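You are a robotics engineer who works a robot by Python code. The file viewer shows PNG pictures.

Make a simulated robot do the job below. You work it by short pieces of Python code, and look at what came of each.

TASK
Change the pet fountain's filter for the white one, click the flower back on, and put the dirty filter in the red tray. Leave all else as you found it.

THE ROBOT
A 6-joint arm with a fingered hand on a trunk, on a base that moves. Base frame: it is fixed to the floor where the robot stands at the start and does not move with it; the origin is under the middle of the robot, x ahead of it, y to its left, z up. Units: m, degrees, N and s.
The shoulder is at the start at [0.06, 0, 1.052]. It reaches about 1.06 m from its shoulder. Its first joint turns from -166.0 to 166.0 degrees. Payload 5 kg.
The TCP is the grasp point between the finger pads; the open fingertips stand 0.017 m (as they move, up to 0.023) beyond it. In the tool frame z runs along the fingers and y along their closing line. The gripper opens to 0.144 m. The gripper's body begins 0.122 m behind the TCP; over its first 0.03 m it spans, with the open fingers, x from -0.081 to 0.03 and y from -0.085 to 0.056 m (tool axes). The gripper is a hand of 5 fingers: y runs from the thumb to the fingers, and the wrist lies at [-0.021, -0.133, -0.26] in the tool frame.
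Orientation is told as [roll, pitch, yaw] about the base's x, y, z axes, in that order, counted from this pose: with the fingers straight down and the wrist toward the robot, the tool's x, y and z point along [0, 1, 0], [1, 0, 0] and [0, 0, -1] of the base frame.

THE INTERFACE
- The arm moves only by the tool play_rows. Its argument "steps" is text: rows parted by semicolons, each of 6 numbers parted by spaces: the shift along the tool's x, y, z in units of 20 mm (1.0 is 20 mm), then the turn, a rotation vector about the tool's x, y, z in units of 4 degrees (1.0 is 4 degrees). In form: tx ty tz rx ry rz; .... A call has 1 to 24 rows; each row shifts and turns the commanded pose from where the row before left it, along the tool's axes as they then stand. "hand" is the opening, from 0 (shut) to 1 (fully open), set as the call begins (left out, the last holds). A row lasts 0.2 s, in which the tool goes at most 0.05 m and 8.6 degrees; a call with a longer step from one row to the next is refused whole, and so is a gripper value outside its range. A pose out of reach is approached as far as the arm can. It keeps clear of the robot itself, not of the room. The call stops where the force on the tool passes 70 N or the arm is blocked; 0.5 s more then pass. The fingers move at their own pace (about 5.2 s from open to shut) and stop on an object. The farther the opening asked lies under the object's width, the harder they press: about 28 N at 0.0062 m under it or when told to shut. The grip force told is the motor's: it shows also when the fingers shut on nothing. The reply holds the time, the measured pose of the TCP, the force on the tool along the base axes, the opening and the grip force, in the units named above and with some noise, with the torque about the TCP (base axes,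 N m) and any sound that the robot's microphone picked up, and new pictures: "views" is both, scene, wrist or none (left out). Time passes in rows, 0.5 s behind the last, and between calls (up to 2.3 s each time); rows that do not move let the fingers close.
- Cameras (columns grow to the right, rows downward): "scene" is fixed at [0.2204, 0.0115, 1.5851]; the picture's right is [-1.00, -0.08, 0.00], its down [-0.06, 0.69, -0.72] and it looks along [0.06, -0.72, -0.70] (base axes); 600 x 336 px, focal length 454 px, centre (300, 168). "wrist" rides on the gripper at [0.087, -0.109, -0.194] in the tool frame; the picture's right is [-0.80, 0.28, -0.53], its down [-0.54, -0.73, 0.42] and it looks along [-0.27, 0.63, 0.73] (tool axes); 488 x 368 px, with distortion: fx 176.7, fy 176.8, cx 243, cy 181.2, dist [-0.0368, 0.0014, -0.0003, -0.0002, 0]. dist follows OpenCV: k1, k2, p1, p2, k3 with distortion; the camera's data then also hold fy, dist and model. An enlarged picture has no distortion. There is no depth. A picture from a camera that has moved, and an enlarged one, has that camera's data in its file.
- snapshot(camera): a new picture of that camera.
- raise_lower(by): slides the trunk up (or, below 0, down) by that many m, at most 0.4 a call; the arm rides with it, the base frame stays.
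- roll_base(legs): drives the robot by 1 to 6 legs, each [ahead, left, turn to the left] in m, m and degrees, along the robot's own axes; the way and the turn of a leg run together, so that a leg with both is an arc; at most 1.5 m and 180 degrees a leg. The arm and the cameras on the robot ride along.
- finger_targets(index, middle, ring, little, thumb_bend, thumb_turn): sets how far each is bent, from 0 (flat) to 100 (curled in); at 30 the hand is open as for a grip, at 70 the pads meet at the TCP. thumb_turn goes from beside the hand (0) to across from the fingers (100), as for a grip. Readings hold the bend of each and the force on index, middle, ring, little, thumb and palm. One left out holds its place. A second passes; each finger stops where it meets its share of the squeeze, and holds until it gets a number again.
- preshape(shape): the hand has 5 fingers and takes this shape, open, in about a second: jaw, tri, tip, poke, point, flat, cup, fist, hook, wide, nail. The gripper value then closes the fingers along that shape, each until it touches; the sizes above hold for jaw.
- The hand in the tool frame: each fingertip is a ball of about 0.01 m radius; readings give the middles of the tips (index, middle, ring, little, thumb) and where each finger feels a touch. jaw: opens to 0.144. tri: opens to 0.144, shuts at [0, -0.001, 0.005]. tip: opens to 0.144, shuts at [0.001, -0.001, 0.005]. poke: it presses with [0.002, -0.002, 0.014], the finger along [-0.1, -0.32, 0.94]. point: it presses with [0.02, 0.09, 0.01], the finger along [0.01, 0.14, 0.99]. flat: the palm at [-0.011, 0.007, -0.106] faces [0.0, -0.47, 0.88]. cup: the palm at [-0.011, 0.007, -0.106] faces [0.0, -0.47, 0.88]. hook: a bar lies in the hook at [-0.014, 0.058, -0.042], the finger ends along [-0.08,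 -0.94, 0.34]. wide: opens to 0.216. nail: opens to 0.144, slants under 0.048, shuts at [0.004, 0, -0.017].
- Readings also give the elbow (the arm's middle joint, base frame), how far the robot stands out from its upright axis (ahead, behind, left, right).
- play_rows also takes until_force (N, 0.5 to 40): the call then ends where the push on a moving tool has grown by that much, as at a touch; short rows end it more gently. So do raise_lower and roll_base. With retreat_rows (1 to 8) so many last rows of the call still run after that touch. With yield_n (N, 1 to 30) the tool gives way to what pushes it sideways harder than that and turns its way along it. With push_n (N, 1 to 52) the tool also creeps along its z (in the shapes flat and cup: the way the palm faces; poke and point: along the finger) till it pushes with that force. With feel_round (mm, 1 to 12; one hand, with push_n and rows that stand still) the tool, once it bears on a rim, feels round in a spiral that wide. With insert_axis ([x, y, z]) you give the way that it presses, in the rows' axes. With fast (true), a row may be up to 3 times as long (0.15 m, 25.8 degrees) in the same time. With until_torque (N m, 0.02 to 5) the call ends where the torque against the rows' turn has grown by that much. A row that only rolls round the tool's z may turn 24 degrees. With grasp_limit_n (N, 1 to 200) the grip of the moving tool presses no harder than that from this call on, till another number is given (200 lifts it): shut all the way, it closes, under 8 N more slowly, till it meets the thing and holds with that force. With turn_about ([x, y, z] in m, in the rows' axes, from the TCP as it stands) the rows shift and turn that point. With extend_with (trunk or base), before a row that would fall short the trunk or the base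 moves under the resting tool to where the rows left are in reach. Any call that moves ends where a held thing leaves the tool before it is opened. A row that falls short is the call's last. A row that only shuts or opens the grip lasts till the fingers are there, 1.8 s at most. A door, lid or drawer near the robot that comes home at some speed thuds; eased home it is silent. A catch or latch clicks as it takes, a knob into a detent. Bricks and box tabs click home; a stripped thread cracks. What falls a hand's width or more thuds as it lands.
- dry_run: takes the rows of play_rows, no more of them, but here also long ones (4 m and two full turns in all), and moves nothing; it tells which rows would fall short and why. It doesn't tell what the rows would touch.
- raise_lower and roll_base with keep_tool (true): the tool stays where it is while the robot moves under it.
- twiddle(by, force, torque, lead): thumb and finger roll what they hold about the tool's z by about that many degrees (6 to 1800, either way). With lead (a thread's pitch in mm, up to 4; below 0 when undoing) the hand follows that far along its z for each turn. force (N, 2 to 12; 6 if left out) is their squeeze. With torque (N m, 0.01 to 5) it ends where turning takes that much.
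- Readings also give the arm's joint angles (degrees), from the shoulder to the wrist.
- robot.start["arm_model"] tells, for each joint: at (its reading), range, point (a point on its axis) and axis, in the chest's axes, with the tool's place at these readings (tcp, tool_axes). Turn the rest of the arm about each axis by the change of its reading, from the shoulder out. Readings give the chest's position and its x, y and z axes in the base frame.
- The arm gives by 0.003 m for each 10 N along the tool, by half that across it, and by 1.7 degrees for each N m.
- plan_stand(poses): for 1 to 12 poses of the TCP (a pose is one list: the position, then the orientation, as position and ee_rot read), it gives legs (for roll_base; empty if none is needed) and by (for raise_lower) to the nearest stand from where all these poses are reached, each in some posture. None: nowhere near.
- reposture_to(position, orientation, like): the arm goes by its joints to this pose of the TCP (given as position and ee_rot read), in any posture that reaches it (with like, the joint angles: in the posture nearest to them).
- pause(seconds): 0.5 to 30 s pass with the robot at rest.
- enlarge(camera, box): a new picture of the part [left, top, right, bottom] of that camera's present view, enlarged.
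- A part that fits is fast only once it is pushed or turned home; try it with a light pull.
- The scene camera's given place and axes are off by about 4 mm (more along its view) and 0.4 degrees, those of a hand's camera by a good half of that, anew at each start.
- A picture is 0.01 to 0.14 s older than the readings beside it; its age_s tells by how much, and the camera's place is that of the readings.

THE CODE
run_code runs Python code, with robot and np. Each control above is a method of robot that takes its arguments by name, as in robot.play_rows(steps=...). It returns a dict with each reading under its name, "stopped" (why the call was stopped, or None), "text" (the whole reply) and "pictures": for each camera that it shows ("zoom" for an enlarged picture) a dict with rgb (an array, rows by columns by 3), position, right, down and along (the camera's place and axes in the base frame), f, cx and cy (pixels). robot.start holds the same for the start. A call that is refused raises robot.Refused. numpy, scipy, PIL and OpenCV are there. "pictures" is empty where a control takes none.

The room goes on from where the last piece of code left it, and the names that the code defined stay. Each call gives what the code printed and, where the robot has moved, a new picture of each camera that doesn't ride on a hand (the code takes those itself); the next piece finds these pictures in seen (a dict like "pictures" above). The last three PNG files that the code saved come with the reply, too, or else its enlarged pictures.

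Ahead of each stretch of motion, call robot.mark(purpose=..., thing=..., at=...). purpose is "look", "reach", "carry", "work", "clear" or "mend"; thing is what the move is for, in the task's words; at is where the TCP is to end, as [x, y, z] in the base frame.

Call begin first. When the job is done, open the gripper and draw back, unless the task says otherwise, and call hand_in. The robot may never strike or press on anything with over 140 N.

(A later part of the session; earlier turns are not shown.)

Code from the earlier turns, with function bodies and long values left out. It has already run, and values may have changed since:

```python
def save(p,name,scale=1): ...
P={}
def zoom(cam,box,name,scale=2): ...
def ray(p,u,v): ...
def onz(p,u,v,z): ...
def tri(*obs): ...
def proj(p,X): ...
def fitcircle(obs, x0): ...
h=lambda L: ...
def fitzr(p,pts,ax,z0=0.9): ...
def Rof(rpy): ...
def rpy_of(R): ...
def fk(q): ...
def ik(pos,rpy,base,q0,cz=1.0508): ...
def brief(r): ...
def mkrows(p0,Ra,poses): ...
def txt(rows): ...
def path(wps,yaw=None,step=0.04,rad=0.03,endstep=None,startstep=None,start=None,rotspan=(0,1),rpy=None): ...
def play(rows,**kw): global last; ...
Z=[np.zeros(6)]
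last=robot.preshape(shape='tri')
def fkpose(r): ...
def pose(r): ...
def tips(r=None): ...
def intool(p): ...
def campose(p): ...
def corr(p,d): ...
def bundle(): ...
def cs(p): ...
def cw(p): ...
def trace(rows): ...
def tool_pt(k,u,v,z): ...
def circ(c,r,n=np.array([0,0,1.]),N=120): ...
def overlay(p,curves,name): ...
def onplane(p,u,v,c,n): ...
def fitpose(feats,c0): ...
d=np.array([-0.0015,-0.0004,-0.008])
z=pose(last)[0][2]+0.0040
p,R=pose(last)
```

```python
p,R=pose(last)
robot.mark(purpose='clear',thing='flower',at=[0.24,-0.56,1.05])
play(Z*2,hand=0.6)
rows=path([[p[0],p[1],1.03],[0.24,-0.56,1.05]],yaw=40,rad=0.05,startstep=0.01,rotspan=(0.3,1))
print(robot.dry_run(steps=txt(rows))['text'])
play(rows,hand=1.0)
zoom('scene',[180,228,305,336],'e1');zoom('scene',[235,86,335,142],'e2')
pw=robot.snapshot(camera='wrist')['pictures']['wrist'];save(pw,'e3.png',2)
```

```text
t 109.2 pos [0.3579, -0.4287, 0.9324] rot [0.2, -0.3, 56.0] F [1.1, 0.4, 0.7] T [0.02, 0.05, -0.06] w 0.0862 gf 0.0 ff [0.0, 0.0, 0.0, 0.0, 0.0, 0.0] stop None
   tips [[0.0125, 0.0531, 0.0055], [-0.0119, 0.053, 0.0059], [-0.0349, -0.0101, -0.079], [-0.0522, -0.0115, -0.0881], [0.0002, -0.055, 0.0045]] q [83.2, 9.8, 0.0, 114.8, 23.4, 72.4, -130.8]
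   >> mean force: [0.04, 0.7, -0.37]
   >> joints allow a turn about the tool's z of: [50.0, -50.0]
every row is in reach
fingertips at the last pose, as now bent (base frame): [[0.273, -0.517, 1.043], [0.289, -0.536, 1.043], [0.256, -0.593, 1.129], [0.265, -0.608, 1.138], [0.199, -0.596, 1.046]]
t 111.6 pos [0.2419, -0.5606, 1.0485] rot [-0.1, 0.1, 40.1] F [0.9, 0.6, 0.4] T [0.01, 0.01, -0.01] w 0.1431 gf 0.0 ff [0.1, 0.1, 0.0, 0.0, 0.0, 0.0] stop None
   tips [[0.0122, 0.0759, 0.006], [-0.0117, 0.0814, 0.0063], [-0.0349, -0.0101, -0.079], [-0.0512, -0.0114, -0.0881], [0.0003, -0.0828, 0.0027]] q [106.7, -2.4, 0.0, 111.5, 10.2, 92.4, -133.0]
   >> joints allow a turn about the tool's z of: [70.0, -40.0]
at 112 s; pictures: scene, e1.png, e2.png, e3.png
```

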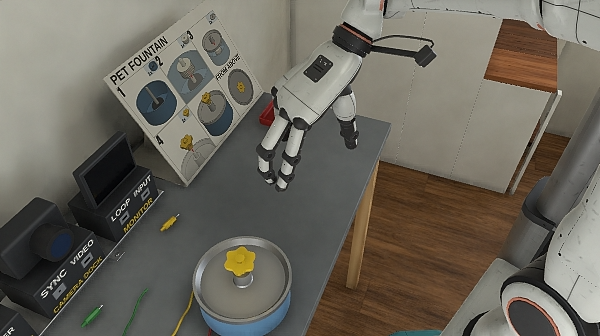

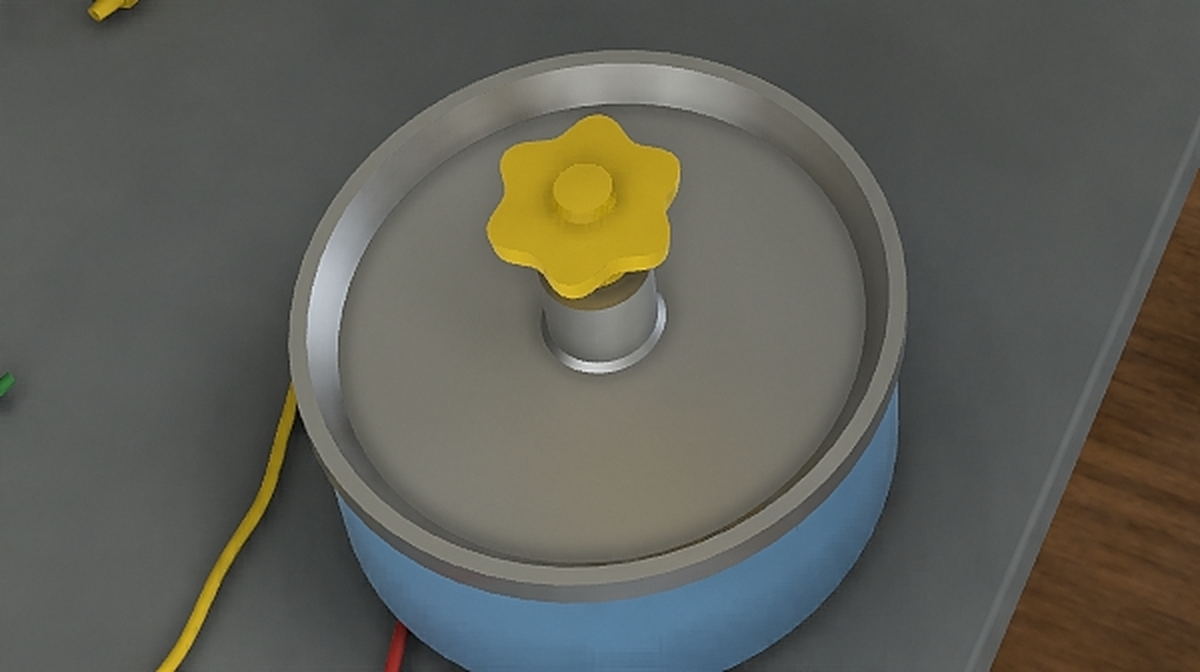

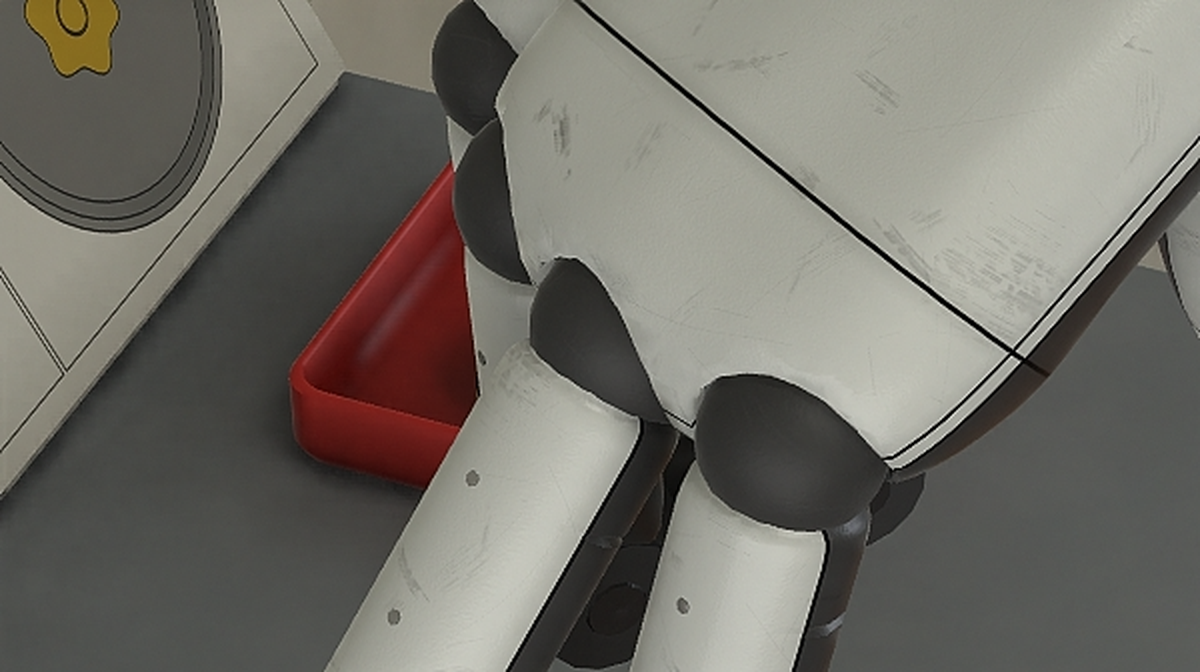

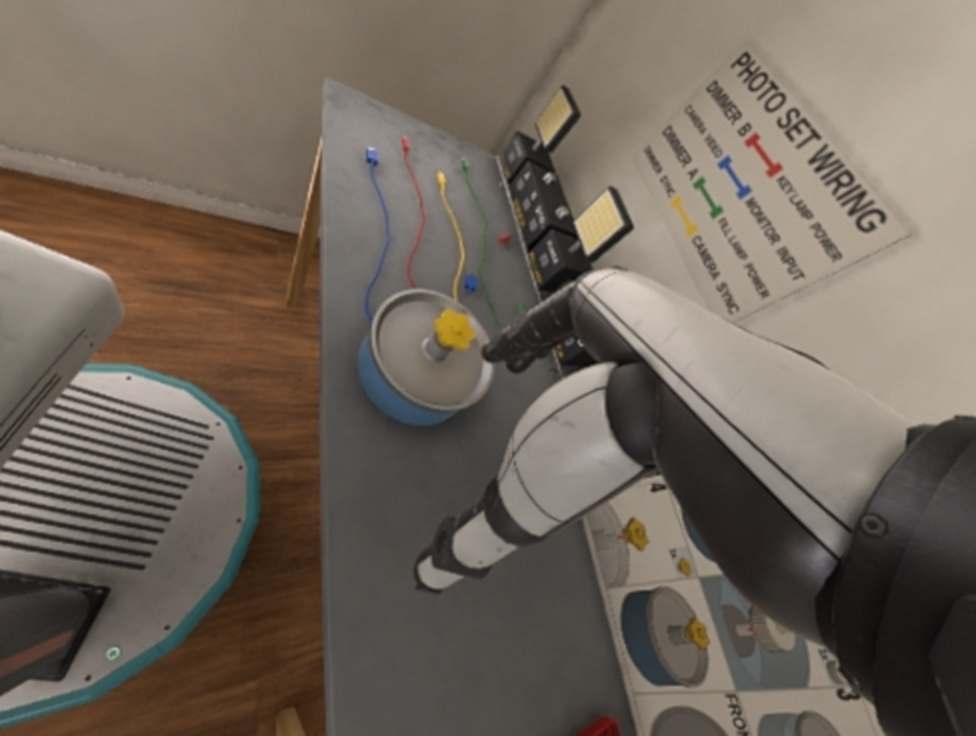

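Request:
hand_in()

```text
Handed in.
```

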